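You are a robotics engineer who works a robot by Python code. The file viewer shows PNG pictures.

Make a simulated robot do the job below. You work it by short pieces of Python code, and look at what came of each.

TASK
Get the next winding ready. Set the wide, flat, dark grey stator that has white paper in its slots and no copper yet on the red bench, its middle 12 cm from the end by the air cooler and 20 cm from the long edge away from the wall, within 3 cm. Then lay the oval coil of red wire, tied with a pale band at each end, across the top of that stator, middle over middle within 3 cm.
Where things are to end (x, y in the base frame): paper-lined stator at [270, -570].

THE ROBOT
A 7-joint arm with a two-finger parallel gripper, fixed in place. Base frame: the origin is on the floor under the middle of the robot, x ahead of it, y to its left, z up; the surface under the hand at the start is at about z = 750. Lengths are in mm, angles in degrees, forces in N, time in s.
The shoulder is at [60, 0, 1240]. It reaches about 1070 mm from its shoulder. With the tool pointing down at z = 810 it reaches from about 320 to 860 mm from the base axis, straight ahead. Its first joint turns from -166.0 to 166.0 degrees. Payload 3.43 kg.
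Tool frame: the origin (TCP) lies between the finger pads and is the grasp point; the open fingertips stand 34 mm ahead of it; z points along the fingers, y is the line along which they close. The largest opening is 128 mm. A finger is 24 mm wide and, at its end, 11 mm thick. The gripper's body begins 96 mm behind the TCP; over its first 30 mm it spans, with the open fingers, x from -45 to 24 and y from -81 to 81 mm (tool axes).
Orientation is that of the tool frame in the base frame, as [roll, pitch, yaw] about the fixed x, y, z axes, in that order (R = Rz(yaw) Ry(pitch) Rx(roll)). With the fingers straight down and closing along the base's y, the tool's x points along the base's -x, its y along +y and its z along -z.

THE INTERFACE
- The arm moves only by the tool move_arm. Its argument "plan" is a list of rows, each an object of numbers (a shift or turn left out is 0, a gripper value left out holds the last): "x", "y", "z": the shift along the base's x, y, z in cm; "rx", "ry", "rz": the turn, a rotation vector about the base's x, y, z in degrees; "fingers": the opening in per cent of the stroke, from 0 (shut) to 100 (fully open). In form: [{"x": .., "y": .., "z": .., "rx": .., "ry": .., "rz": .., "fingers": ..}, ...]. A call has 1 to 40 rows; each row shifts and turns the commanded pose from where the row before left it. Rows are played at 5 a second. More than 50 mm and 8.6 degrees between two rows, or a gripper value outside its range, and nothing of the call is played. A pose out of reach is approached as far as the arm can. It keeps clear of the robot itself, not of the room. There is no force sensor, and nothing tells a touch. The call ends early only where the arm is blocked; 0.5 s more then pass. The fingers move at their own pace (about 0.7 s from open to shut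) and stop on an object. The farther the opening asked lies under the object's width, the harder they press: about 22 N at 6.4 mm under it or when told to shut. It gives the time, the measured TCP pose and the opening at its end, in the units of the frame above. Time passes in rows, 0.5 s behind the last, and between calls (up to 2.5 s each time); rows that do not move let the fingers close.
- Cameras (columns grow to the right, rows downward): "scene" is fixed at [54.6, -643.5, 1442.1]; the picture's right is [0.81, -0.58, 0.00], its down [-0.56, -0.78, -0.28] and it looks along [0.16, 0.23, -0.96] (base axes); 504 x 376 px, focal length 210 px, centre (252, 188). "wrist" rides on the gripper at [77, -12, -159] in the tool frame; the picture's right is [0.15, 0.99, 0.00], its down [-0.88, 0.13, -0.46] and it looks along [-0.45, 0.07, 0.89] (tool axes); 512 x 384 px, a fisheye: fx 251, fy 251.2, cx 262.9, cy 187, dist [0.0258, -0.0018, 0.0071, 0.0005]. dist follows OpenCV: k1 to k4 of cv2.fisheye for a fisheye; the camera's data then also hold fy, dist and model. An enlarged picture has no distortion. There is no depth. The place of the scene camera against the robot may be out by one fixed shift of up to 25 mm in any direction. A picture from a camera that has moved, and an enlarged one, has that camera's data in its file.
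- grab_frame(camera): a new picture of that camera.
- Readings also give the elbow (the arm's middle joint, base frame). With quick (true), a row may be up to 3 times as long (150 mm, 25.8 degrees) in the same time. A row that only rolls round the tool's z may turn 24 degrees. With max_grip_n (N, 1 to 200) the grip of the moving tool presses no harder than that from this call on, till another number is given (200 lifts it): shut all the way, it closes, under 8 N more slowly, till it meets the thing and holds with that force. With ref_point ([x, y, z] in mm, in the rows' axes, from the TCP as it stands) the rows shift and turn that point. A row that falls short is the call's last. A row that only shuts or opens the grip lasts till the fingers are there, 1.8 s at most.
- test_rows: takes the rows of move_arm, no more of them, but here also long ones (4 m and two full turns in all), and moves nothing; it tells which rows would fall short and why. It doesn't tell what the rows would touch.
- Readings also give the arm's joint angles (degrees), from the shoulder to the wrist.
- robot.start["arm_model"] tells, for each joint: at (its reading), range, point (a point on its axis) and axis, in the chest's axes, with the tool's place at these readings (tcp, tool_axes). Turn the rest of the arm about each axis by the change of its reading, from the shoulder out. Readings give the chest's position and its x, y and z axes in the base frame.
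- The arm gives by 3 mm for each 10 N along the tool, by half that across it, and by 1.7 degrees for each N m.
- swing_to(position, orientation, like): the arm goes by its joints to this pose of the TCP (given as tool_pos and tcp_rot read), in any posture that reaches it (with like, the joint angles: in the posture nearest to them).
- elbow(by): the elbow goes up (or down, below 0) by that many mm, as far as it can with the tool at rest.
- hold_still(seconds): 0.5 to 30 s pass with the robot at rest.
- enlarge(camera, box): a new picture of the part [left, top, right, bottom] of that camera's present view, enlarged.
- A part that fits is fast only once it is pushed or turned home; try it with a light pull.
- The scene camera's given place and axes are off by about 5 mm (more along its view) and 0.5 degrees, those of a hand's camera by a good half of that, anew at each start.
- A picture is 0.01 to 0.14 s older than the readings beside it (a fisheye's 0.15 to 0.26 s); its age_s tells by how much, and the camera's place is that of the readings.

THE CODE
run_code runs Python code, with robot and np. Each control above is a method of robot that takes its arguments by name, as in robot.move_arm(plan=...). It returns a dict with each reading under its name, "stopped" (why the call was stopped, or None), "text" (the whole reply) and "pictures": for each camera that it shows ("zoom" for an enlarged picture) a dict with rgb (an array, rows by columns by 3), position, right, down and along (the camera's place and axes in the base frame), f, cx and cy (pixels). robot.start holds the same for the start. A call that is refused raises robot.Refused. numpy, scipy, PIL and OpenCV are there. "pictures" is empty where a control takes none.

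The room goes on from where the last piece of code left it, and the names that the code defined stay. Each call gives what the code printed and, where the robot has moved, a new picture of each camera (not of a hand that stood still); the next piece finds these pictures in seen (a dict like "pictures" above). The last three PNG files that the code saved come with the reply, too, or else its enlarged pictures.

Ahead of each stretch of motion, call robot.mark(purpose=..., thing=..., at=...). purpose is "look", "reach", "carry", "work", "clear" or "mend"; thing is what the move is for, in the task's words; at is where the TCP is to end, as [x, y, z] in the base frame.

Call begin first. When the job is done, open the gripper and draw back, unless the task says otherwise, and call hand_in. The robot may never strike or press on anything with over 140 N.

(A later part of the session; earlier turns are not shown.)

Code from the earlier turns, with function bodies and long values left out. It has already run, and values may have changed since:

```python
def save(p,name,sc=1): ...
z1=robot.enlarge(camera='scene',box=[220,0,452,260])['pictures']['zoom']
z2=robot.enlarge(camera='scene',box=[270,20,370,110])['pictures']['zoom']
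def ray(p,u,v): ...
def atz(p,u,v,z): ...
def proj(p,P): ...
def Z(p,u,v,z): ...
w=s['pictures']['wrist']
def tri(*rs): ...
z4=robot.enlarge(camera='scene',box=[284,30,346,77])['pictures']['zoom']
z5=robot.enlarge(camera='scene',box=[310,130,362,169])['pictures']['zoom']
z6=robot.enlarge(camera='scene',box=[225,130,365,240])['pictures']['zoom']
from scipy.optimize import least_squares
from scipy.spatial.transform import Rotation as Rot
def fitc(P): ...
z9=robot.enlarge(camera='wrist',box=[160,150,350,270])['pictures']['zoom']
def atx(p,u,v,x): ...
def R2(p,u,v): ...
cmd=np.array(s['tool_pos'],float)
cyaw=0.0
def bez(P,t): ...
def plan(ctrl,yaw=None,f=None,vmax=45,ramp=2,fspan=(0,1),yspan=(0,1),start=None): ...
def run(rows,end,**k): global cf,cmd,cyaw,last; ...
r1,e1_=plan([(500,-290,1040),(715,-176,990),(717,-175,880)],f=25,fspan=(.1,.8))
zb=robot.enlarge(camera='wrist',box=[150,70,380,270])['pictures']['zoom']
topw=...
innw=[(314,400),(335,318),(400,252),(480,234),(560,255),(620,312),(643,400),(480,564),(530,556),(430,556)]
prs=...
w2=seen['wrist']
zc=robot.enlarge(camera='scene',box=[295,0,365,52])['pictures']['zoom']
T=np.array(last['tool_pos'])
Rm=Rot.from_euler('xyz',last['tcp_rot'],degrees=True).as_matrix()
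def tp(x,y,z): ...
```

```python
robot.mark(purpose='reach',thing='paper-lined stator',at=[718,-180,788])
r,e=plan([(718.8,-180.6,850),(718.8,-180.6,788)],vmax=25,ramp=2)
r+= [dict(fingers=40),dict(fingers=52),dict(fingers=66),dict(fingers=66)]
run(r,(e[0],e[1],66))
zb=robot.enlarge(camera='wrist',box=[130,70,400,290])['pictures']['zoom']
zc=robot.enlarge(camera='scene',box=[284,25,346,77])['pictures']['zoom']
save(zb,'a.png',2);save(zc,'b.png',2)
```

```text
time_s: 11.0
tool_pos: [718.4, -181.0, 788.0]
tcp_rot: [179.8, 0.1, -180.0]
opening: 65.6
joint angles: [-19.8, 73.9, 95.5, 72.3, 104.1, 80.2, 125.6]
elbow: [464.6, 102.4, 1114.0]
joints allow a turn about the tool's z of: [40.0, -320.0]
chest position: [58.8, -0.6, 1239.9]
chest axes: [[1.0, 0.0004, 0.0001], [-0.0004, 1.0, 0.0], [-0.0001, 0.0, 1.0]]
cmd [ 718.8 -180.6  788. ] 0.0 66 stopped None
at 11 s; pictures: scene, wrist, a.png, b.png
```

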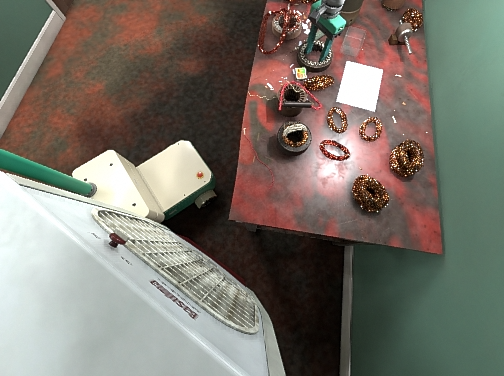

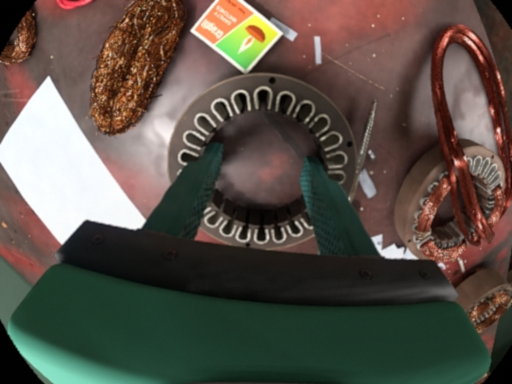

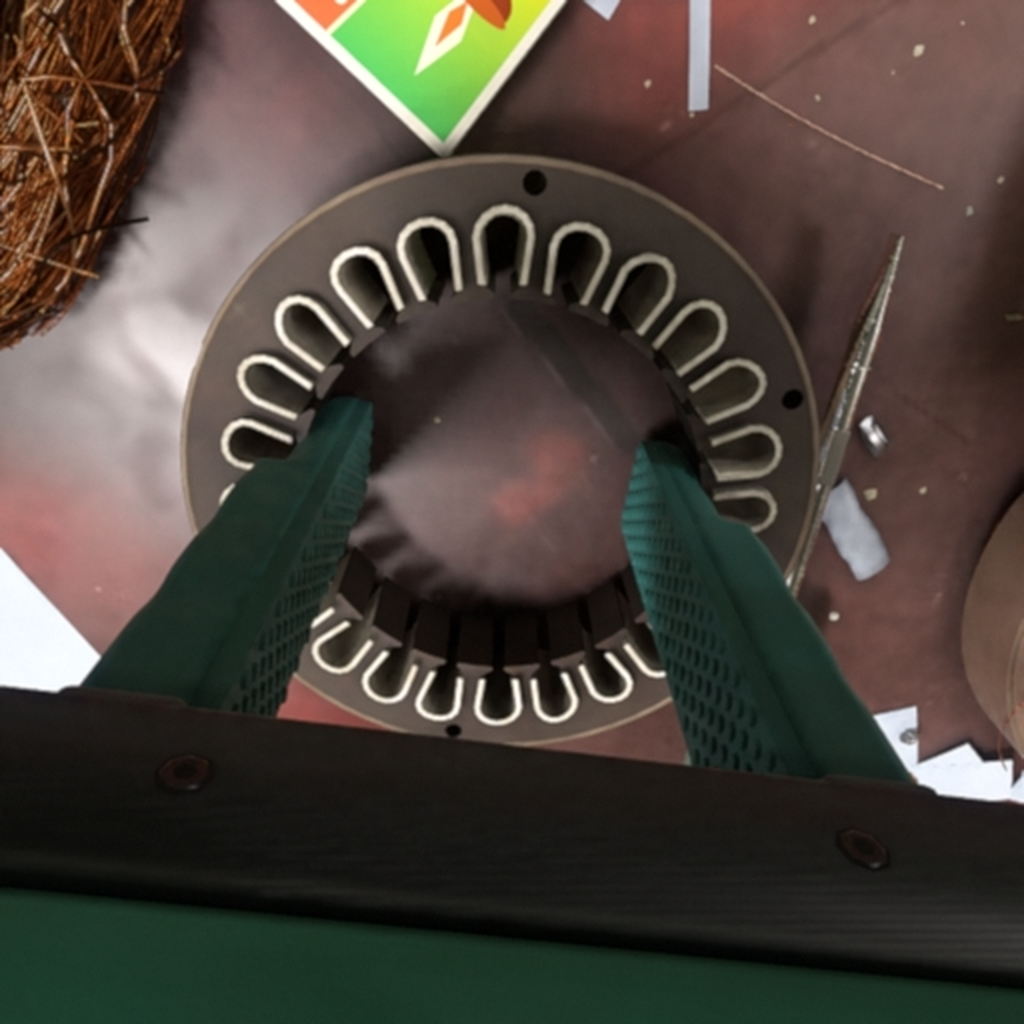

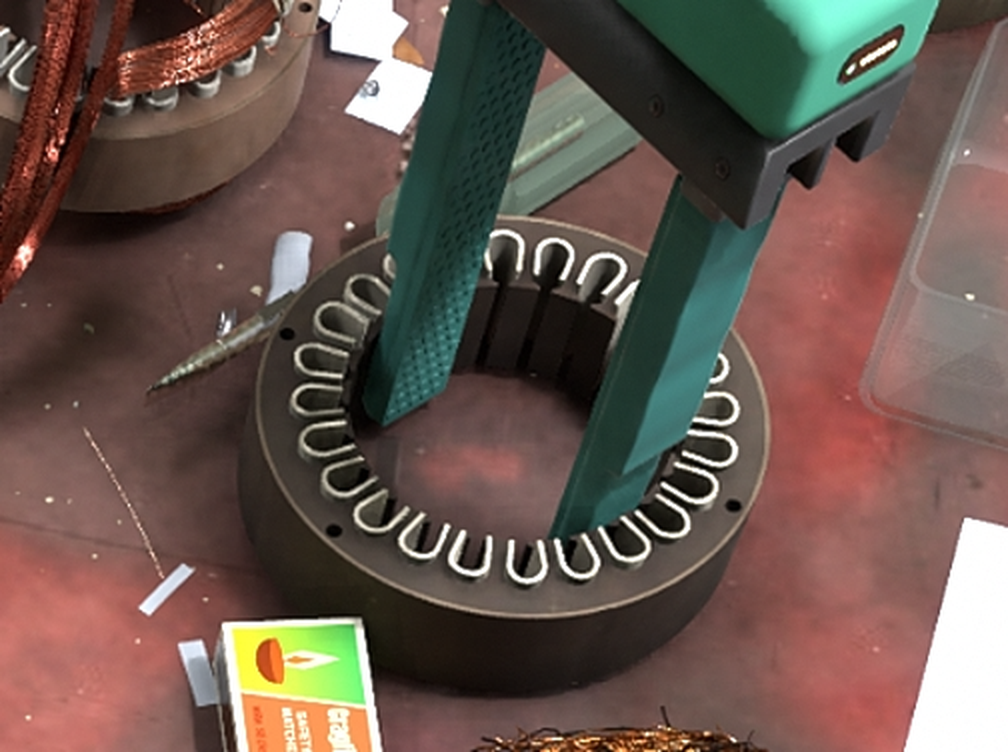

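```python
zb0=zb
robot.mark(purpose='carry',thing='paper-lined stator',at=[270,-570,788])
r,e=plan([(718.8,-180.6,818)],vmax=10,ramp=2)
run(r,e)
zb=robot.enlarge(camera='wrist',box=[130,70,400,290])['pictures']['zoom']
zc=robot.enlarge(camera='scene',box=[284,25,346,77])['pictures']['zoom']
save(zb,'a.png',2);save(zc,'b.png',2)
```

```text
time_s: 12.9
tool_pos: [717.5, -179.0, 814.9]
tcp_rot: [179.9, 0.2, 180.0]
opening: 65.6
joint angles: [-20.5, 75.7, 94.6, 74.2, 102.8, 81.7, 124.9]
elbow: [468.9, 109.0, 1130.7]
joints allow a turn about the tool's z of: [40.0, -320.0]
chest position: [60.5, 0.1, 1240.1]
chest axes: [[1.0, -0.0001, -0.0002], [0.0001, 1.0, 0.0001], [0.0002, -0.0001, 1.0]]
cmd [ 718.8 -180.6  818. ] 0.0 66 stopped None
at 13 s; pictures: scene, wrist, a.png, b.png
```

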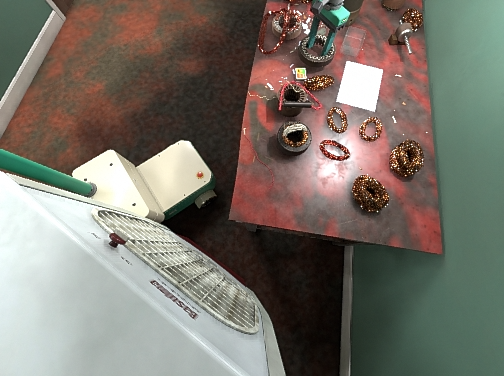

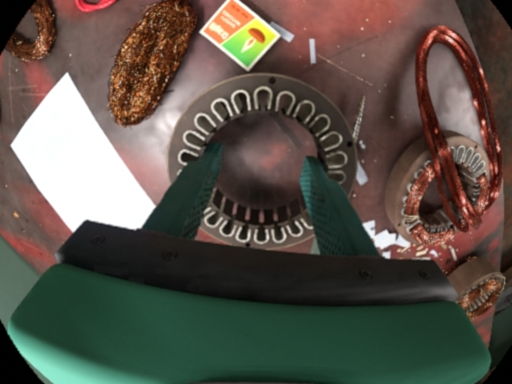

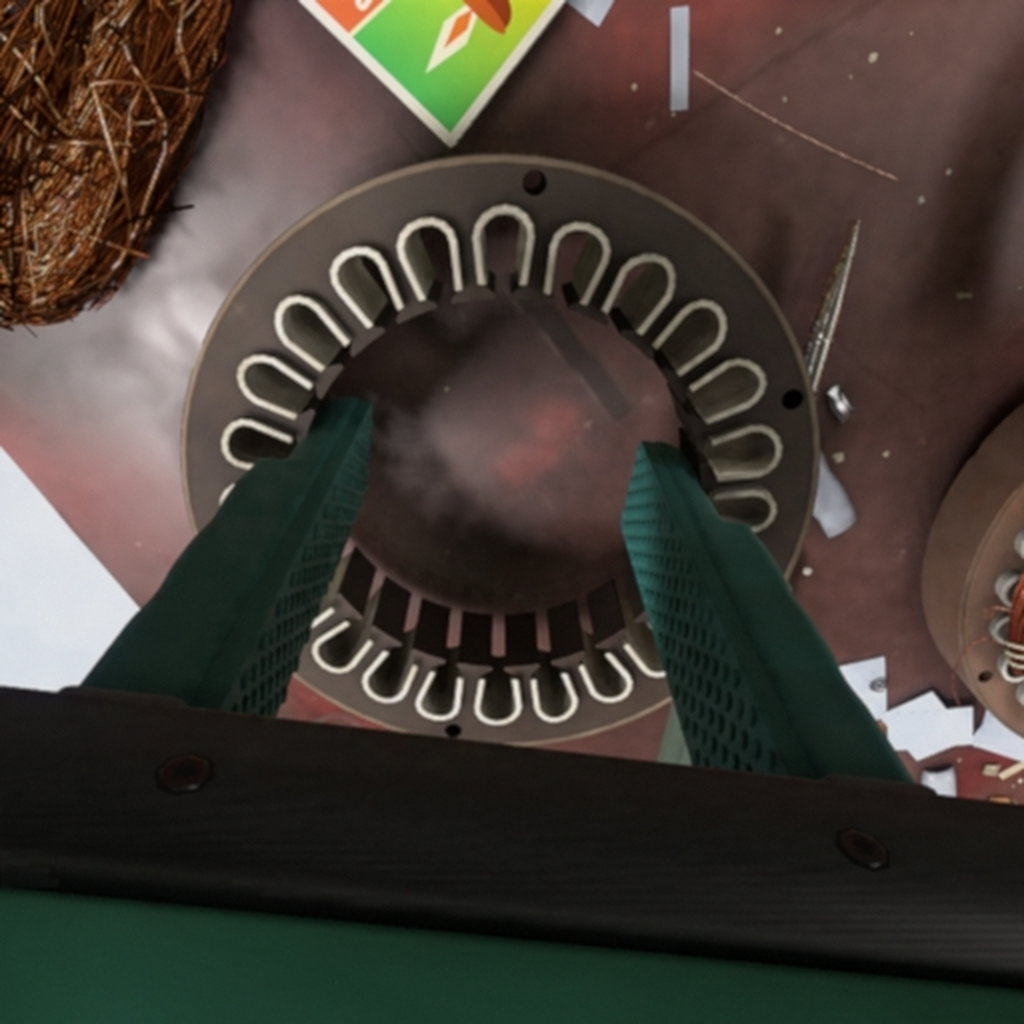

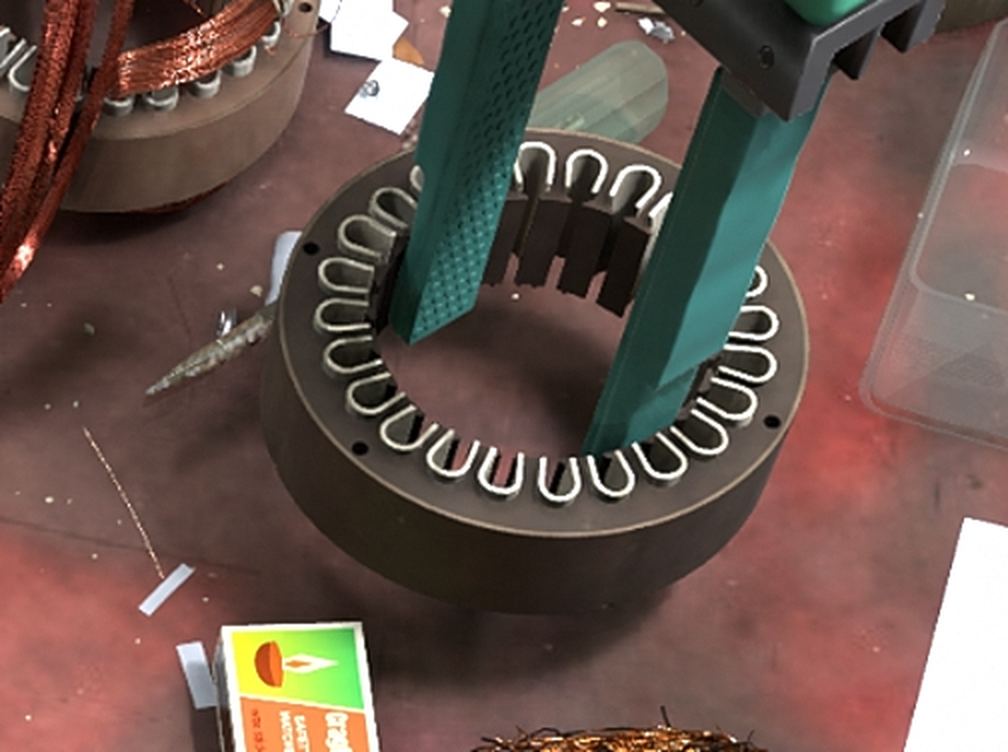

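```python
OFF=np.array([10.5,-6.3,0])
def ZS(p,u,v,z): return Z(p,u,v,z)+OFF
def line(P):
    P=np.array(P)[:,:2];c=P.mean(0);d=np.linalg.svd(P-c)[2][0];return c,d
def dl(X,L): 
    v=np.array(X[:2])-L[0];return abs(v[0]*L[1][1]-v[1]*L[1][0])
Lend=line([ZS(z6,51,610,750),ZS(z6,820,740,750),ZS(z1,829,735,750)])
Llong=line([ZS(z6,51,610,750),ZS(z6,136,0,750),ZS(z1,256,330,750)])
print(np.degrees(np.arctan2(*Lend[1][::-1])),np.degrees(np.arctan2(*Llong[1][::-1])))
wire=np.array([ZS(z6,*q,751) for q in [(328,407),(345,380),(355,345),(350,305),(335,272),(310,240)]])
wire2=np.array([Z(z9,*q,751) for q in [(340,10),(360,75),(400,125),(460,157),(530,167)]])
print(wire,wire2)
Lend2=line([atz(w,229,22,750),atz(w,52,216,750),atz(w,120,122,750)]);Llong2=line([atz(w,229,22,750),atz(w,340,162,750)])
for X in [(270,-570),(275,-578),(277,-581),(280,-580)]:
    print(X,'end',dl(X,Lend),dl(X,Lend2),'long',dl(X,Llong),dl(X,Llong2),'wire',np.linalg.norm(wire[:,:2]-X,axis=1).min(),np.linalg.norm(wire2[:,:2]-X,axis=1).min())
zd=robot.enlarge(camera='scene',box=[262,70,382,160])['pictures']['zoom']
save(zd,'a.png',2)
```

```text
-44.7692871594872 48.07832175143147
[[ 227.1 -524.1  751. ]
 [ 242.5 -517.8  751. ]
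 [ 257.7 -506.   751. ]
 [ 268.6 -487.4  751. ]
 [ 273.2 -468.5  751. ]
 [ 273.3 -446.9  751. ]] [[ 225.7 -521.1  751. ]
 [ 247.8 -512.3  751. ]
 [ 264.2 -496.2  751. ]
 [ 273.1 -472.7  751. ]
 [ 273.1 -446.   751. ]]
(270, -570) end 119.79291801849102 119.10816572499961 long 186.03524845460518 186.91984003308727 wire 59.01134895878346 61.831844264568765
(275, -578) end 117.63459999542518 116.92766221083392 long 195.10045550848784 196.00410159765 wire 68.42364539218393 71.11690375545005
(277, -581) end 116.91326245556488 116.19779041368064 long 198.59291550543932 199.50308732238688 wire 72.01459249742098 74.65727605581162
(280, -580) end 119.7359720533407 119.0170469520581 long 200.15697782432326 201.04679612956534 wire 72.64274493824632 74.97768113558043
at 15 s; pictures: a.png
```

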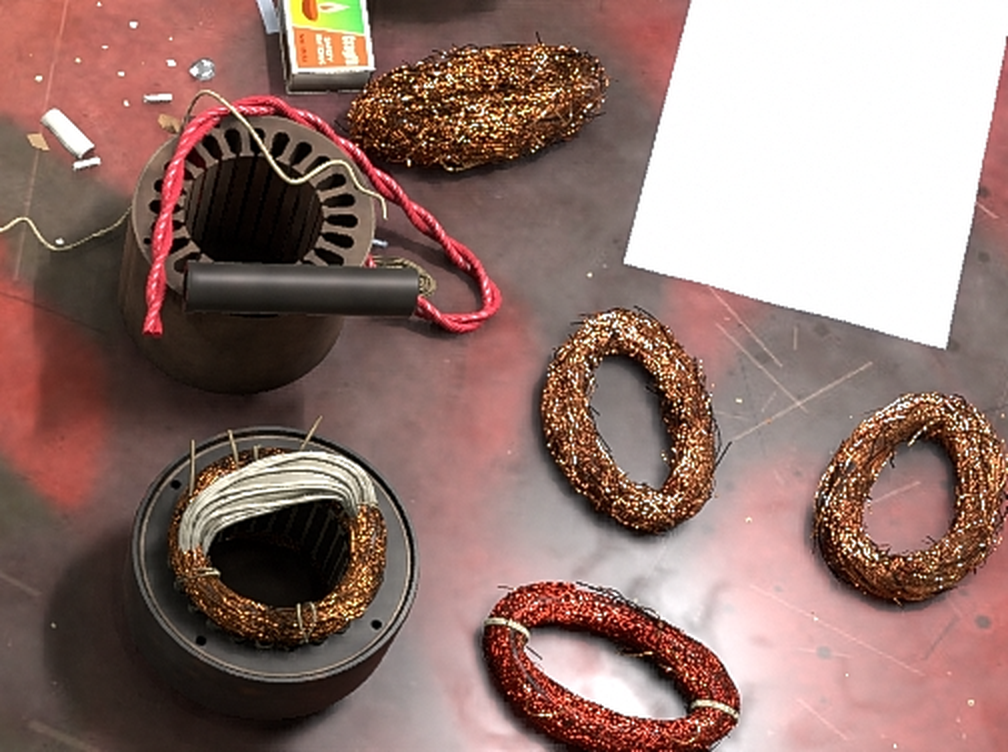

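```python
obs={}
for h in (790,830,850):
    print(h,[ZS(zd,*q,h) for q in [(500,300),(418,290),(373,200),(255,205)]])
print('bottom tall',ZS(zd,250,393,750),ZS(zd,250,300,835))
print('wound',[ZS(zd,*q,805) for q in [(419,560),(280,682),(133,550),(280,427)]],ZS(zd,280,718,750))
print('wad1',[ZS(z1,*q,780) for q in [(570,560),(620,505),(675,565),(620,612)]])
ctrl=[(718,-181,900),(735,-400,900),(620,-640,880),(330,-590,880),(278,-581,880),(278,-581,812)]
r2,e2_=plan(ctrl,yaw=-58,vmax=38,ramp=3,yspan=(.05,.92))
p=cmd.copy()
for q in r2:
    p=p+10*np.array([q['x'],q['y'],q['z']])
    print(p,'bottom',round(p[2]-41),[round(float(np.linalg.norm(p[:2]-o)-72-rr)) for o,rr in [((540,-400),10),((470,-320),55),((400,-432),58),((540,-750),62),((645,-290),50)]])
print(robot.test_rows(plan=r2)['text'])
```

```text
790 [array([ 562.9, -388.5,  790. ]), array([ 537.1, -363.8,  790. ]), array([ 551.3, -316. ,  790. ]), array([ 506.9, -287.6,  790. ])]
830 [array([ 532.3, -404.6,  830. ]), array([ 508.1, -381.3,  830. ]), array([ 521.4, -336.5,  830. ]), array([ 479.8, -309.8,  830. ])]
850 [array([ 517.1, -412.6,  850. ]), array([ 493.7, -390.1,  850. ]), array([ 506.5, -346.7,  850. ]), array([ 466.3, -320.9,  850. ])]
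bottom tall [ 468.2 -344.2  750. ] [ 445.9 -347.5  835. ]
wound [array([ 443.1, -469.7,  805. ]), array([ 363. , -479.3,  805. ]), array([ 351.4, -398.6,  805. ]), array([ 436.1, -388.5,  805. ])] [ 378.1 -477.8  750. ]
wad1 [array([ 432.3, -697.5,  780. ]), array([ 524.7, -682.8,  780. ]), array([ 524.2, -770.3,  780. ]), array([ 436.3, -772.9,  780. ])]
[ 718.8 -181.8  827. ] bottom 786 [200, 158, 275, 462, 9]
[ 718.9 -191.   842.7] bottom 802 [193, 153, 270, 453, 1]
[ 717.9 -213.5  858.1] bottom 817 [176, 143, 256, 431, -16]
[ 713.9 -247.9  870. ] bottom 829 [149, 127, 234, 397, -41]
[ 706.8 -283.   877.1] bottom 836 [122, 113, 211, 362, -60]
[ 696.7 -317.9  881.6] bottom 841 [95, 100, 188, 326, -63]
[ 683.7 -352.   884.4] bottom 843 [69, 89, 165, 289, -49]
[ 667.8 -385.   886. ] bottom 845 [47, 81, 142, 253, -24]
[ 648.9 -416.3  886.7] bottom 846 [28, 76, 119, 217, 4]
[ 627.2 -445.8  886.8] bottom 846 [16, 74, 98, 182, 35]
[ 602.7 -473.   886.4] bottom 845 [14, 76, 77, 150, 66]
[ 575.6 -497.6  885.5] bottom 844 [22, 80, 58, 121, 97]
[ 546.3 -519.5  884.3] bottom 843 [38, 87, 40, 97, 128]
[ 514.9 -538.3  882.7] bottom 842 [59, 96, 27, 79, 158]
[ 481.9 -553.9  880.8] bottom 840 [83, 107, 17, 70, 188]
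[ 447.6 -566.4  878.5] bottom 838 [108, 120, 13, 72, 218]
[ 412.3 -575.6  875.6] bottom 835 [135, 135, 14, 82, 246]
[ 376.4 -581.6  871.7] bottom 831 [162, 151, 21, 101, 275]
[ 340.3 -584.4  865.8] bottom 825 [190, 167, 34, 125, 302]
[ 305.4 -584.   855.1] bottom 814 [216, 184, 49, 153, 327]
[ 284.3 -581.9  838.3] bottom 797 [232, 194, 59, 172, 342]
[ 278.5 -581.1  821.1] bottom 780 [236, 197, 62, 177, 346]
[ 278. -581.  812.] bottom 771 [236, 197, 63, 178, 346]
every row is in reach
at 18 s; pictures: scene, wrist
```

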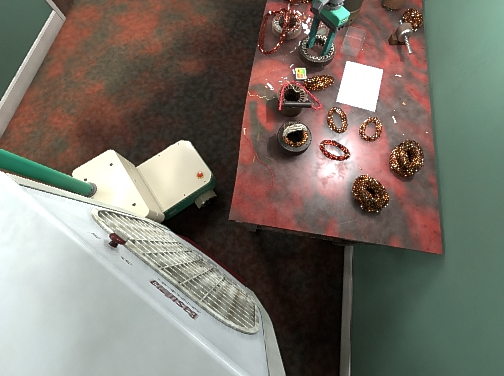

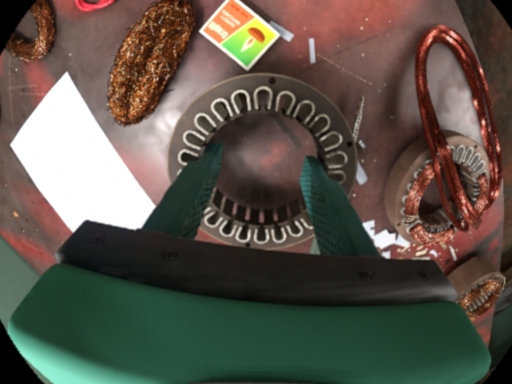

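```python
ctrl=[(718,-181,920),(750,-410,915),(650,-675,895),(320,-615,900),(278,-581,900),(278,-581,812)]
r2,e2_=plan(ctrl,yaw=-58,vmax=38,ramp=3,yspan=(.05,.92))
p=cmd.copy();mn=[]
for q in r2:
    p=p+10*np.array([q['x'],q['y'],q['z']])
    mn.append([round(float(np.linalg.norm(p[:2]-o)-72-rr)) for o,rr in [((540,-400),10),((470,-320),55),((400,-432),58),((480,-732),62)]])
print(np.min(mn,axis=0),len(r2))
r2+=[dict(z=-.8),dict(z=-.7),dict(z=-.5),dict(z=-.3),dict(z=-.15)]
e2_=(e2_[0]+[0,0,-24.5],e2_[1],e2_[2])
robot.mark(purpose='carry',thing='paper-lined stator',at=[278,-581,788])
run(r2,e2_)
zb=robot.enlarge(camera='wrist',box=[130,70,400,290])['pictures']['zoom']
zc=robot.enlarge(camera='scene',box=[225,130,365,240])['pictures']['zoom']
save(zb,'a.png',2);save(zc,'b.png',2)
```

```text
[34 93 31 16] 24
time_s: 23.7
tool_pos: [278.7, -581.6, 789.4]
tcp_rot: [179.9, 0.0, 122.2]
opening: 65.6
joint angles: [27.0, 73.1, 97.9, 86.8, 106.7, 81.6, 121.6]
elbow: [411.5, -223.1, 1107.5]
joints allow a turn about the tool's z of: [50.0, -320.0]
chest position: [60.1, 0.0, 1240.1]
chest axes: [[1.0, 0.0, 0.0001], [0.0, 1.0, 0.0001], [-0.0001, -0.0001, 1.0]]
cmd [ 278.  -581.   787.5] -58.0 66 stopped None
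at 24 s; pictures: scene, wrist, a.png, b.png
```

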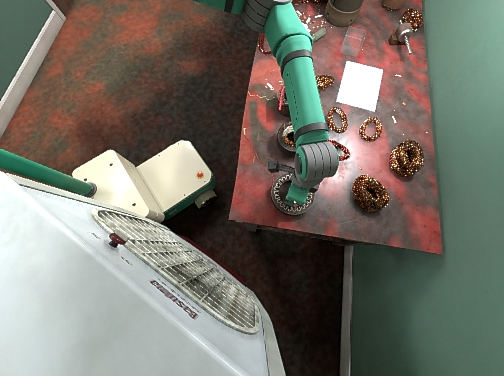

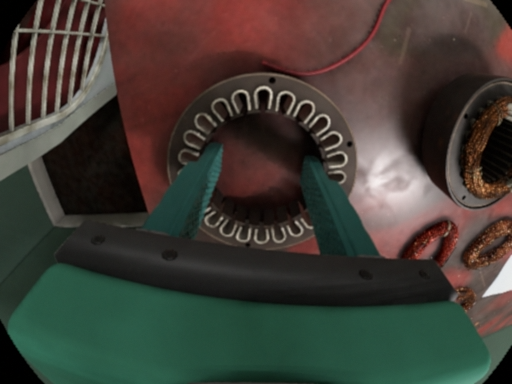

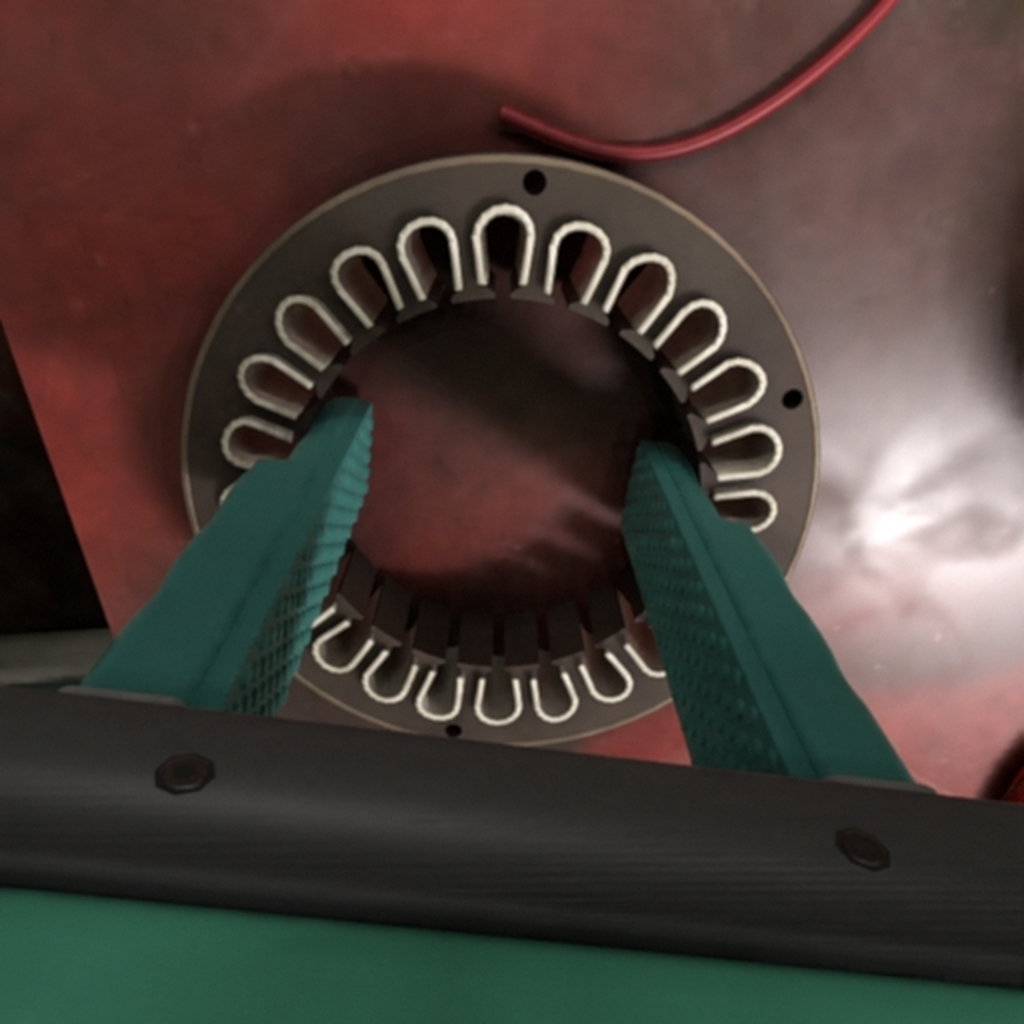

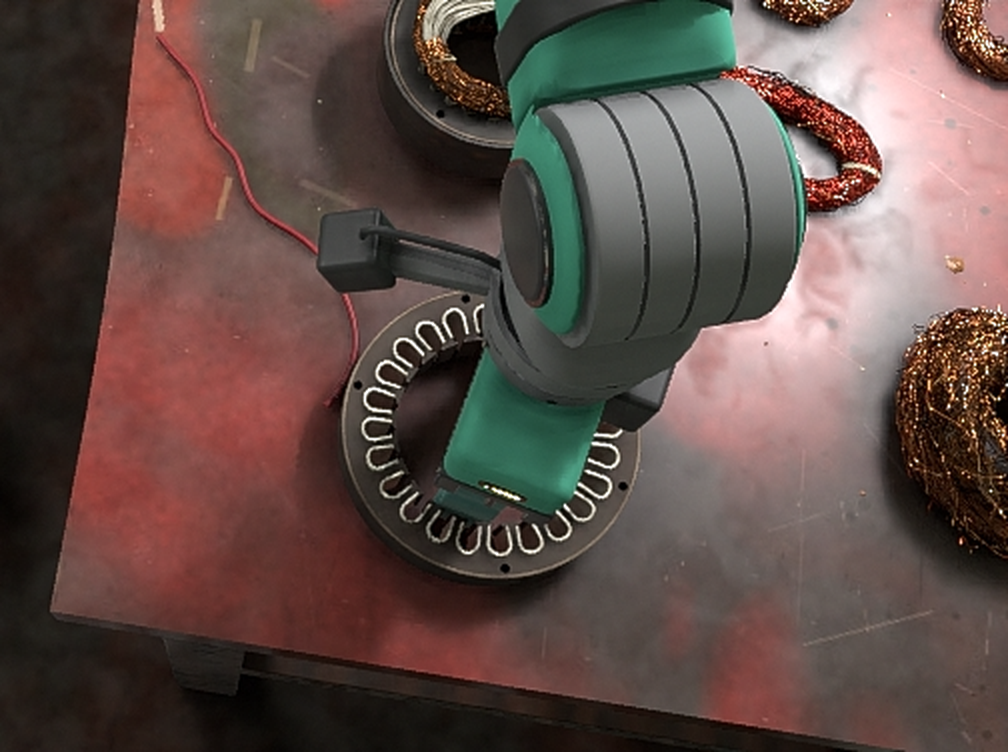

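```python
C0=np.array([501,-545.6]);uy=np.array([np.cos(np.radians(32)),np.sin(np.radians(32))]);ux=np.array([-uy[1],uy[0]])
for q in [(655,532),(620,522),(690,515),(715,475)]:
    v=ZS(zd,*q,757)[:2]-C0;print('neighbour',v@uy,v@ux)
robot.mark(purpose='clear',thing='paper-lined stator',at=[278,-581,835])
r=[dict(fingers=42),dict(z=.8,fingers=42),dict(z=1.6),dict(z=2.35)]
run(r,(cmd+[0,0,47.5],cyaw,42))
robot.mark(purpose='reach',thing='oval coil of red wire',at=[501,-546,787])
r,e=plan([(278,-581,885),(490,-548,900),(501,-545.6,850)],f=74,vmax=42,ramp=2,fspan=(.2,.9))
run(r,e)
zb=robot.enlarge(camera='wrist',box=[150,70,380,270])['pictures']['zoom']
zc=robot.enlarge(camera='scene',box=[255,165,335,225])['pictures']['zoom']
save(zb,'a.png',2);save(zc,'b.png',2)
```

```text
neighbour 75.16831198143772 -0.10227014955671757
neighbour 74.09173886837313 15.48197120362961
neighbour 89.22620791904913 -12.041564734078994
neighbour 112.93146748522157 -16.90972029276355
time_s: 25.9
tool_pos: [279.2, -581.4, 834.7]
tcp_rot: [179.9, 0.1, 122.1]
opening: 53.4
joint angles: [26.4, 76.5, 95.9, 89.8, 103.8, 84.3, 120.4]
elbow: [422.0, -222.0, 1134.4]
joints allow a turn about the tool's z of: [50.0, -310.0]
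chest position: [58.0, -0.4, 1240.4]
chest axes: [[1.0, 0.0018, 0.0001], [-0.0018, 1.0, 0.0001], [-0.0001, -0.0001, 1.0]]
cmd [ 278. -581.  835.] -58.0 42 stopped None
time_s: 28.4
tool_pos: [500.2, -544.2, 850.0]
tcp_rot: [180.0, 0.0, 121.9]
opening: 94.7
joint angles: [17.2, 78.9, 93.4, 70.9, 99.4, 83.3, 149.0]
elbow: [454.0, -167.3, 1155.9]
joints allow a turn about the tool's z of: [20.0, -330.0]
chest position: [59.9, 2.2, 1240.1]
chest axes: [[1.0, -0.0001, 0.0001], [0.0001, 1.0, 0.0001], [-0.0001, -0.0001, 1.0]]
cmd [ 501.  -545.6  850. ] -58.0 74 stopped None
at 28 s; pictures: scene, wrist, a.png, b.png
```

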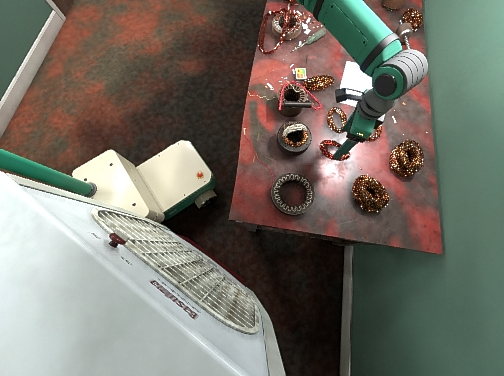

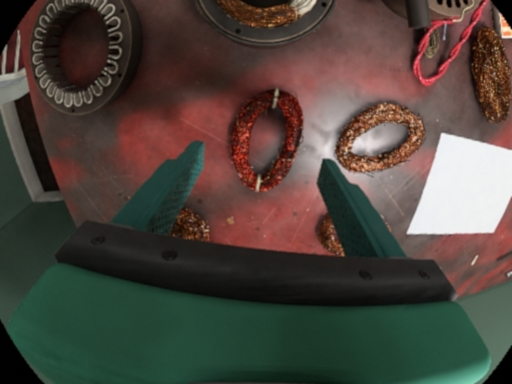

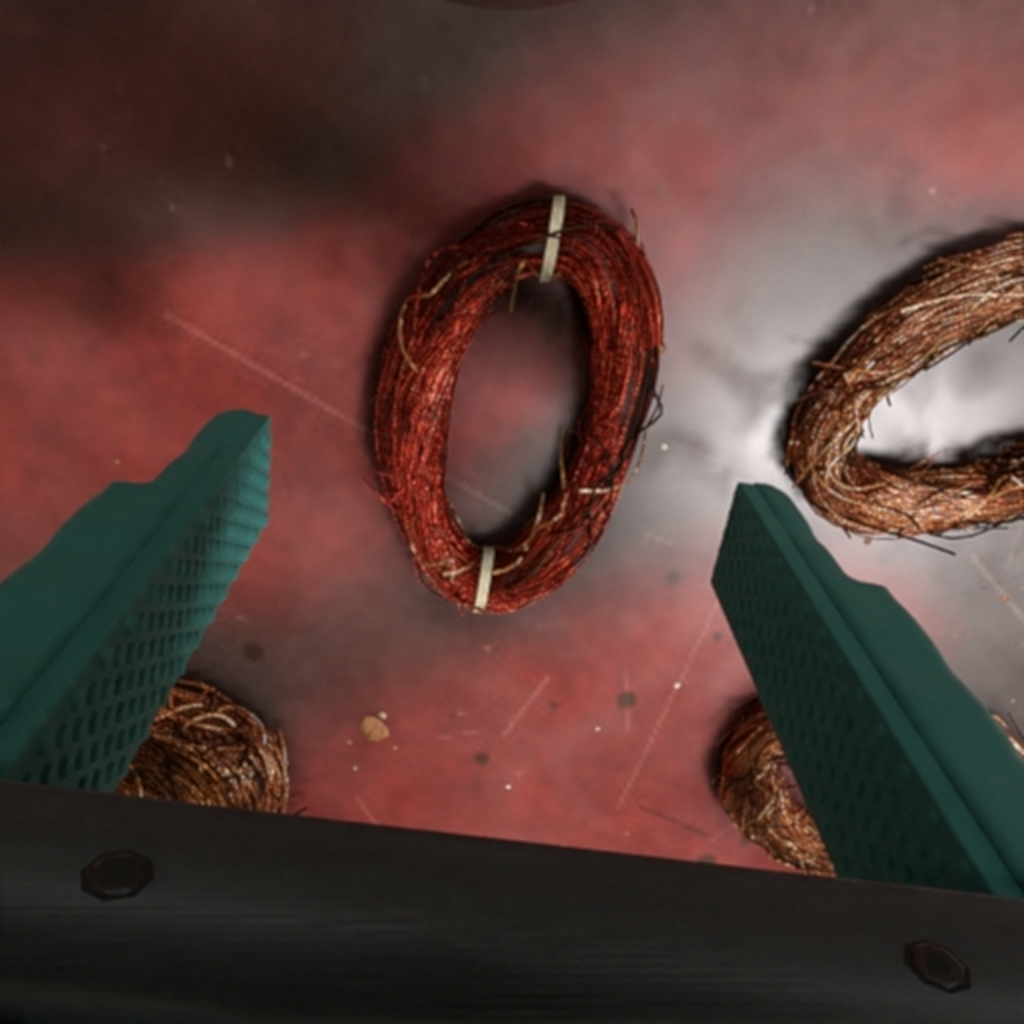

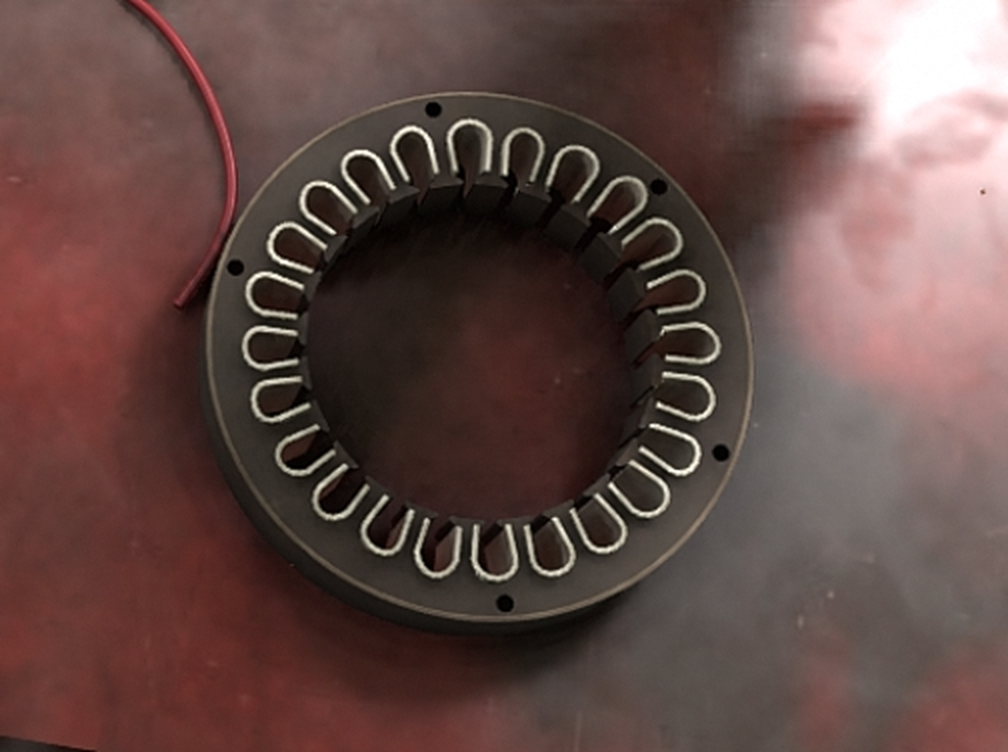

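```python
holes=[(433,109),(720,452),(505,603),(235,267),(658,187)]
print('stator holes',fitc([ZS(zc,*q,777) for q in holes]))
outw=[(558,196),(610,213),(648,262),(661,330),(655,400),(630,480),(595,548),(545,596),(481,613),(430,588),(392,520),(374,440),(380,360),(410,290),(450,243),(500,212)]
inw=[(545,281),(575,292),(590,340),(585,400),(565,470),(530,525),(488,547),(458,520),(445,460),(452,390),(475,330),(510,293)]
for h in (757,):
    O=np.array([Z(zb,*q,h)[:2] for q in outw]);I=np.array([Z(zb,*q,h)[:2] for q in inw])
    print(np.c_[(O-C0)@ux,(O-C0)@uy]);print(np.c_[(I-C0)@ux,(I-C0)@uy])
def fite(P):
    def res(x):
        c,s_=np.cos(x[4]),np.sin(x[4]);d=P-x[:2];u=d@[c,s_];v=d@[-s_,c]
        return (np.hypot(u/x[2],v/x[3])-1)*40
    r=least_squares(res,[*P.mean(0),50,30,-1.]);x=r.x.copy();x[4]=np.degrees(x[4]);return x,np.abs(r.fun).max()
print(fite(O),fite(I))
z5c=dict(z5);z5c['position']=z5['position']+OFF
for a,b in [((552,236),(240,278)),((485,577),(722,472)),((513,311),(321,362)),((580,491),(590,378)),((413,372),(378,484))]:
    print(tri(R2(zb,*a),R2(z5c,*b)))
print('neigh',(Z(zb,787,460,757)[:2]-C0)@uy)
```

```text
stator holes (array([ 277.4, -583.1,   66.9]), np.float64(0.10599159950602655))
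[[ 57.7   6.6]
 [ 55.7  19.8]
 [ 45.9  31.5]
 [ 30.   38.4]
 [ 11.8  40.8]
 [-11.2  38.9]
 [-32.9  33.2]
 [-50.3  21.7]
 [-58.7   3.8]
 [-52.6 -12.1]
 [-32.8 -25.1]
 [-10.2 -32.2]
 [ 11.7 -32.5]
 [ 30.5 -26.6]
 [ 43.1 -18. ]
 [ 52.   -6.8]]
[[ 37.6   6.8]
 [ 36.1  14.7]
 [ 24.8  20.8]
 [  9.1  22.4]
 [-11.   20.6]
 [-28.6  13.7]
 [-37.1   2.9]
 [-30.1  -6.7]
 [-13.  -12.4]
 [  6.6 -12.9]
 [ 23.   -9. ]
 [ 33.4  -1.5]]
(array([ 504.6, -542.7,   58.1,   36.9,  -62.3]), np.float64(1.7489303671188816)) (array([ 504.4, -542.1,   37.6,   17.9,  -62.9]), np.float64(1.1948228603571964))
(array([ 481. , -501.4,  759.7]), [np.float64(0.6462572280879582), np.float64(0.6462572280879728)])
(array([ 528.5, -583.2,  758. ]), [np.float64(0.17017699264002822), np.float64(0.1701769926399778)])
(array([ 486.4, -522. ,  752.3]), [np.float64(0.5228600868496389), np.float64(0.5228600868495809)])
(array([ 539.2, -551.5,  732.3]), [np.float64(0.2780756748857986), np.float64(0.2780756748858643)])
(array([ 475.2, -548.8,  759.1]), [np.float64(0.5450264381143588), np.float64(0.5450264381142402)])
neigh 80.24677081440744
at 28 s; pictures: none, as the robot has not moved
```

```python
robot.mark(purpose='reach',thing='oval coil of red wire',at=[504.5,-542.5,787])
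r,e=plan([(504.8,-543,830),(504.8,-543,786.5)],yaw=-62.5,vmax=22,ramp=2,yspan=(0,.6))
r+=[dict(fingers=0),dict(fingers=0)]
run(r,(e[0],e[1],0),max_grip_n=14)
zb=robot.enlarge(camera='wrist',box=[130,70,400,290])['pictures']['zoom']
zc=robot.enlarge(camera='scene',box=[300,120,380,180])['pictures']['zoom']
save(zb,'a.png',2);save(zc,'b.png',2)
```

```text
time_s: 31.0
tool_pos: [506.3, -542.7, 786.9]
tcp_rot: [179.8, 0.0, 117.3]
opening: 68.7
joint angles: [18.3, 75.0, 96.4, 66.6, 101.6, 78.4, 155.6]
elbow: [444.9, -170.6, 1121.2]
joints allow a turn about the tool's z of: [10.0, -340.0]
chest position: [59.8, 2.2, 1240.1]
chest axes: [[1.0, 0.0, 0.0001], [0.0, 1.0, 0.0001], [-0.0001, -0.0001, 1.0]]
cmd [ 504.8 -543.   786.5] -62.5 0 stopped None
at 31 s; pictures: scene, wrist, a.png, b.png
```

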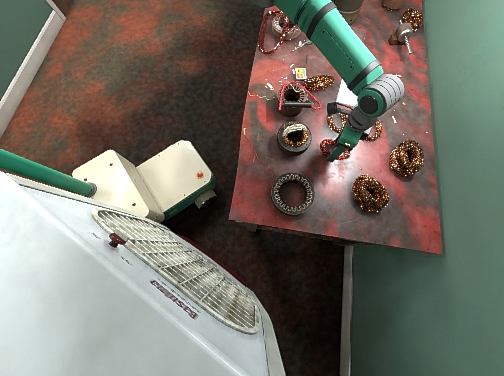

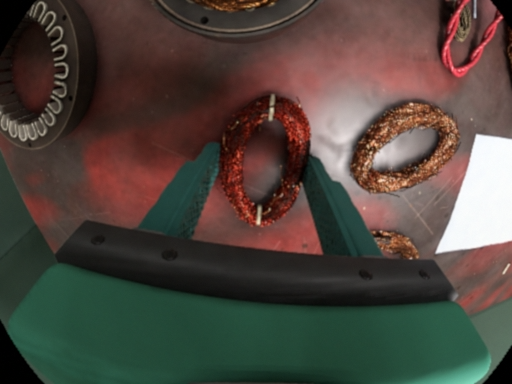

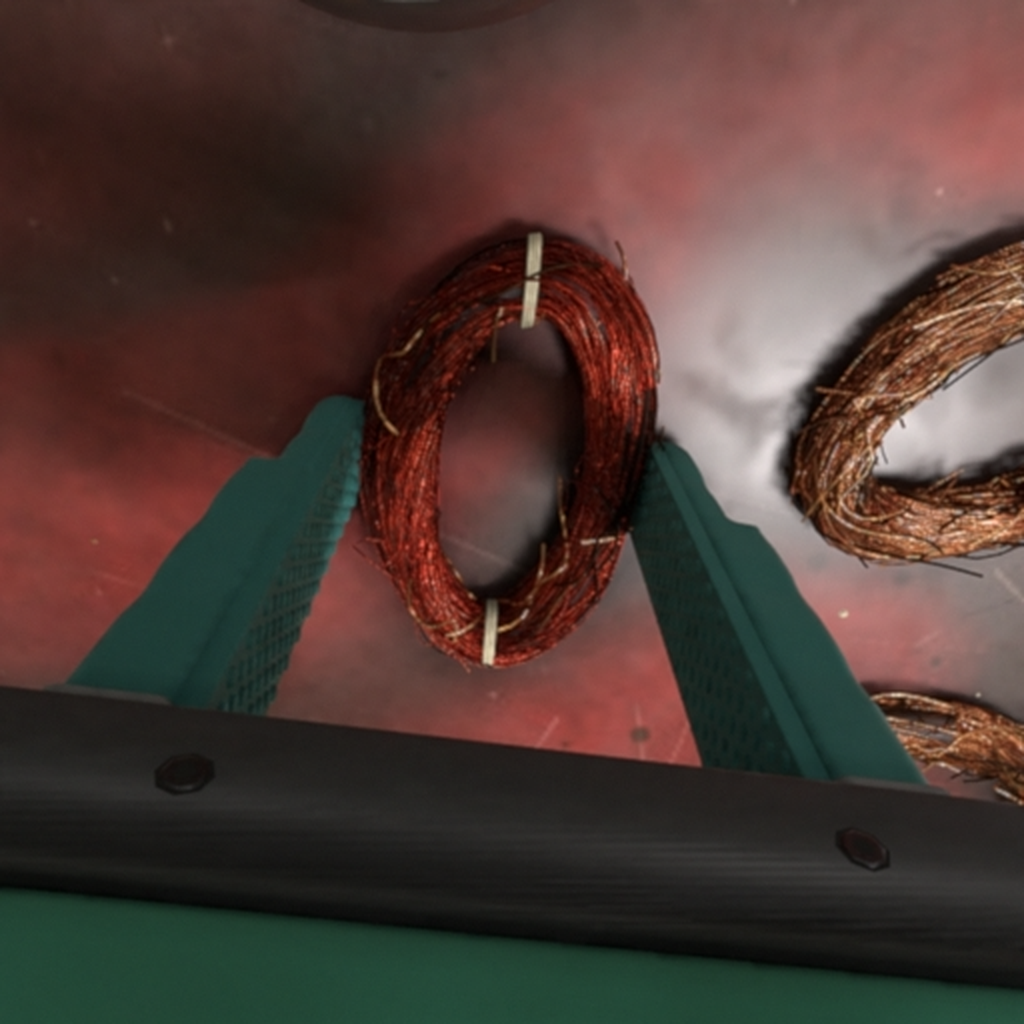

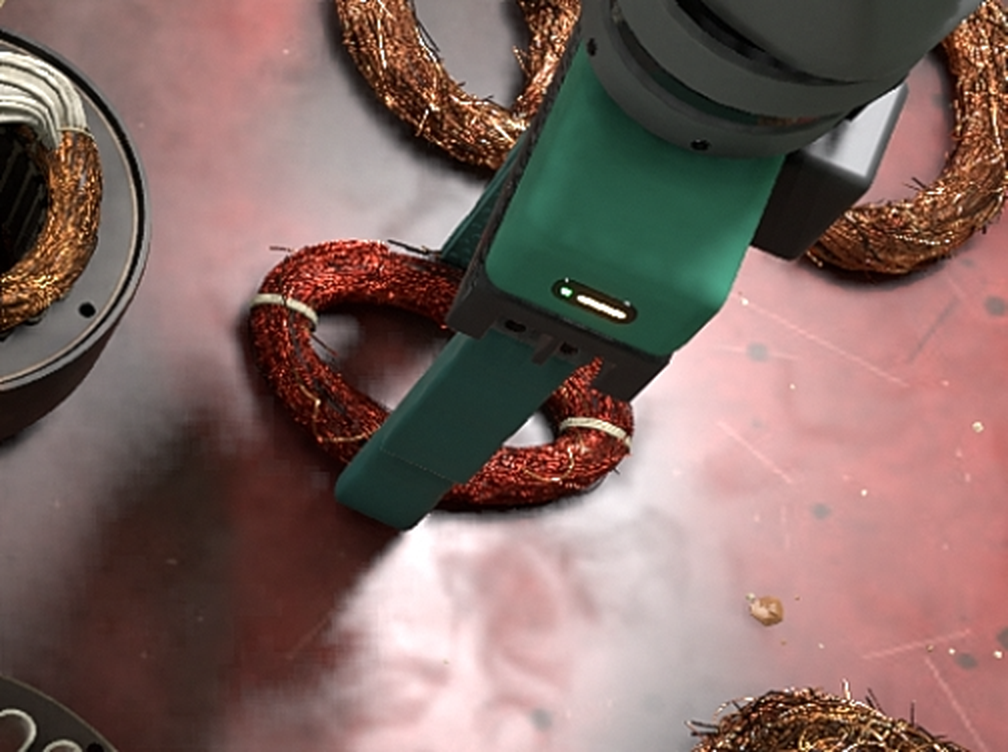

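```python
zbg=zb;Tg=np.array(last['tool_pos'])
robot.mark(purpose='carry',thing='oval coil of red wire',at=[278,-582,815])
r,e=plan([(504.8,-543,880),(400,-600,875),(278,-582,900),(278,-582,832)],vmax=36,ramp=3)
run(r,e)
zb=robot.enlarge(camera='wrist',box=[130,70,400,290])['pictures']['zoom']
zc=robot.enlarge(camera='scene',box=[255,165,335,225])['pictures']['zoom']
save(zb,'a.png',2);save(zc,'b.png',2)
```

```text
time_s: 34.0
tool_pos: [275.9, -582.0, 832.4]
tcp_rot: [179.8, 0.1, 117.3]
opening: 14.8
joint angles: [26.5, 76.6, 96.4, 89.6, 103.5, 83.7, 124.8]
elbow: [417.5, -224.3, 1136.1]
joints allow a turn about the tool's z of: [40.0, -310.0]
chest position: [59.0, -0.2, 1239.6]
chest axes: [[1.0, -0.0018, 0.0001], [0.0018, 1.0, 0.0001], [-0.0001, -0.0001, 1.0]]
cmd [ 278. -582.  832.] -62.5 0 stopped None
at 34 s; pictures: scene, wrist, a.png, b.png
```

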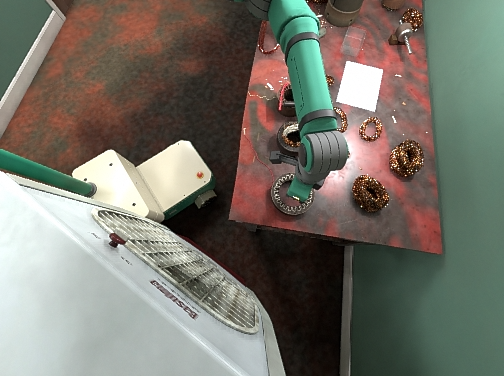

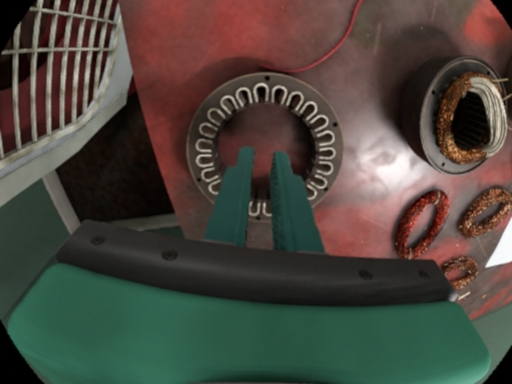

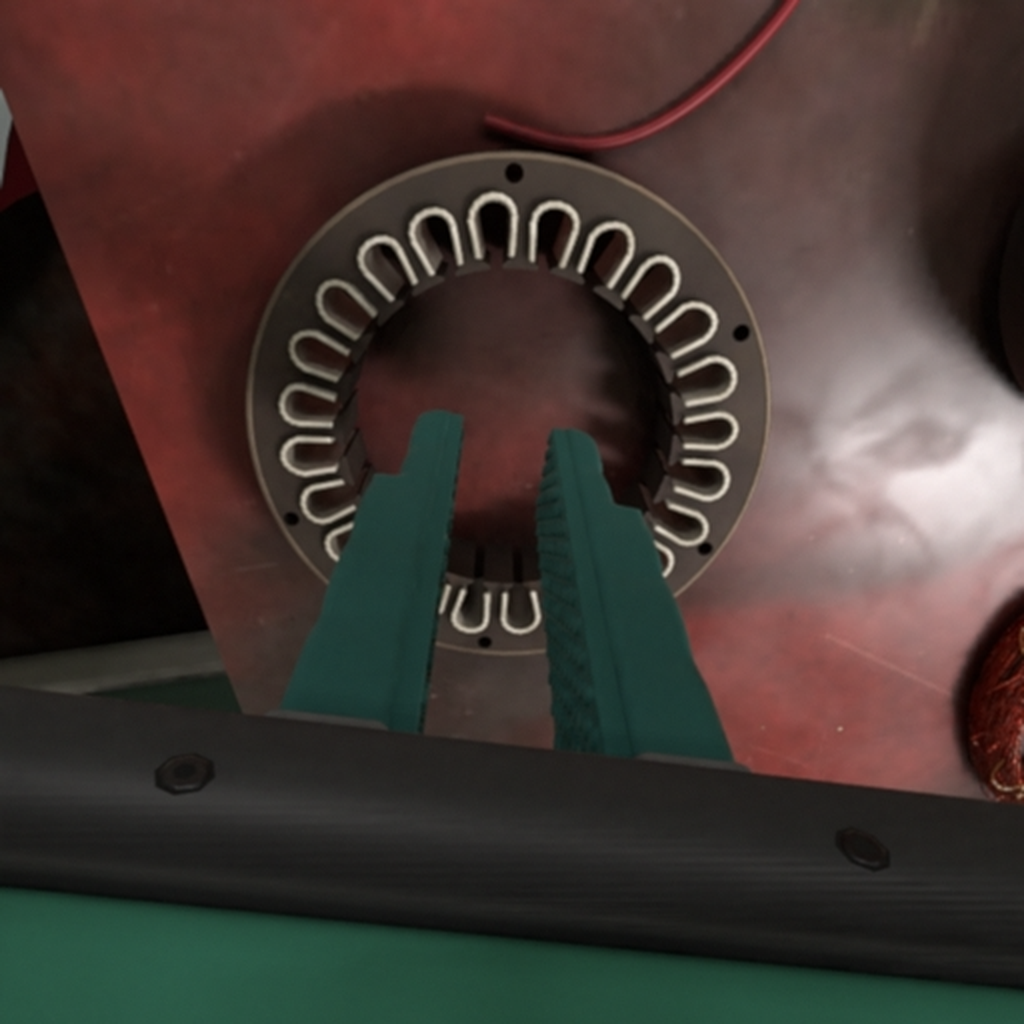

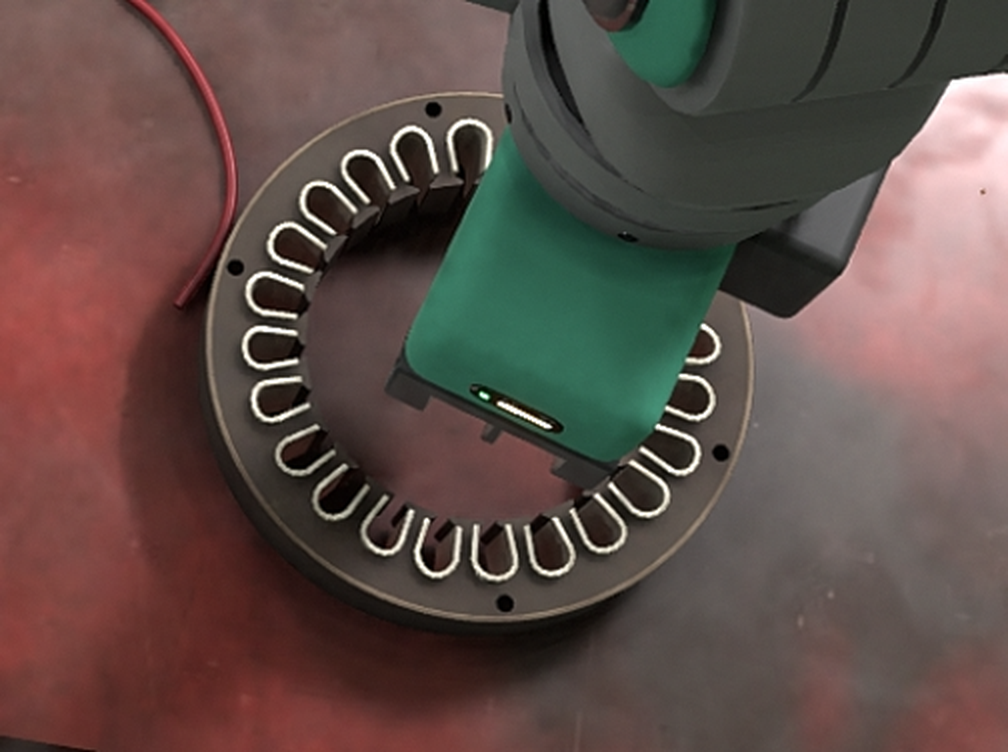

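```python
zw=zb
ze=robot.enlarge(camera='wrist',box=[380,175,470,275])['pictures']['zoom']
save(ze,'a.png',2)
# stator top from two hand heights
ta=[(503,154),(350,192),(240,285),(183,450),(660,190),(770,290),(819,440),(500,746)]
tb=[(510,151),(385,182),(290,265),(248,405),(640,188),(735,280),(770,410),(500,656)]
for h in (770,774,777,780):
    print(h,fitc([Z(zb0,*q,h) for q in ta]),fitc([Z(zw,*q,h) for q in tb]))
# bench marks in the hand pictures
print('scratch end',tri(R2(zw,826,635),R2(zbg,125,393)))
print('band',tri(R2(zbg,532,277),R2(z5c,240,278)))
```

```text
770 (array([ 721.4, -178.5,   76.5]), np.float64(0.5294115624562039)) (array([ 281.2, -583.4,   75.6]), np.float64(0.5850885846732297))
774 (array([ 719.6, -178.8,   74.8]), np.float64(0.5175146735659268)) (array([ 280.3, -582.2,   74.2]), np.float64(0.5744843511261166))
777 (array([ 718.2, -179. ,   73.5]), np.float64(0.5085920074097032)) (array([ 279.6, -581.3,   73.2]), np.float64(0.5665311757167046))
780 (array([ 716.9, -179.2,   72.2]), np.float64(0.49966934017606945)) (array([ 279. , -580.4,   72.1]), np.float64(0.5585780009859178))
scratch end (array([ 418. , -580.3,  754.6]), [np.float64(0.21886914478414354), np.float64(0.2188691447840717)])
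band (array([ 482.5, -500.7,  757. ]), [np.float64(0.8185798523754291), np.float64(0.8185798523754317)])
at 34 s; pictures: a.png
```

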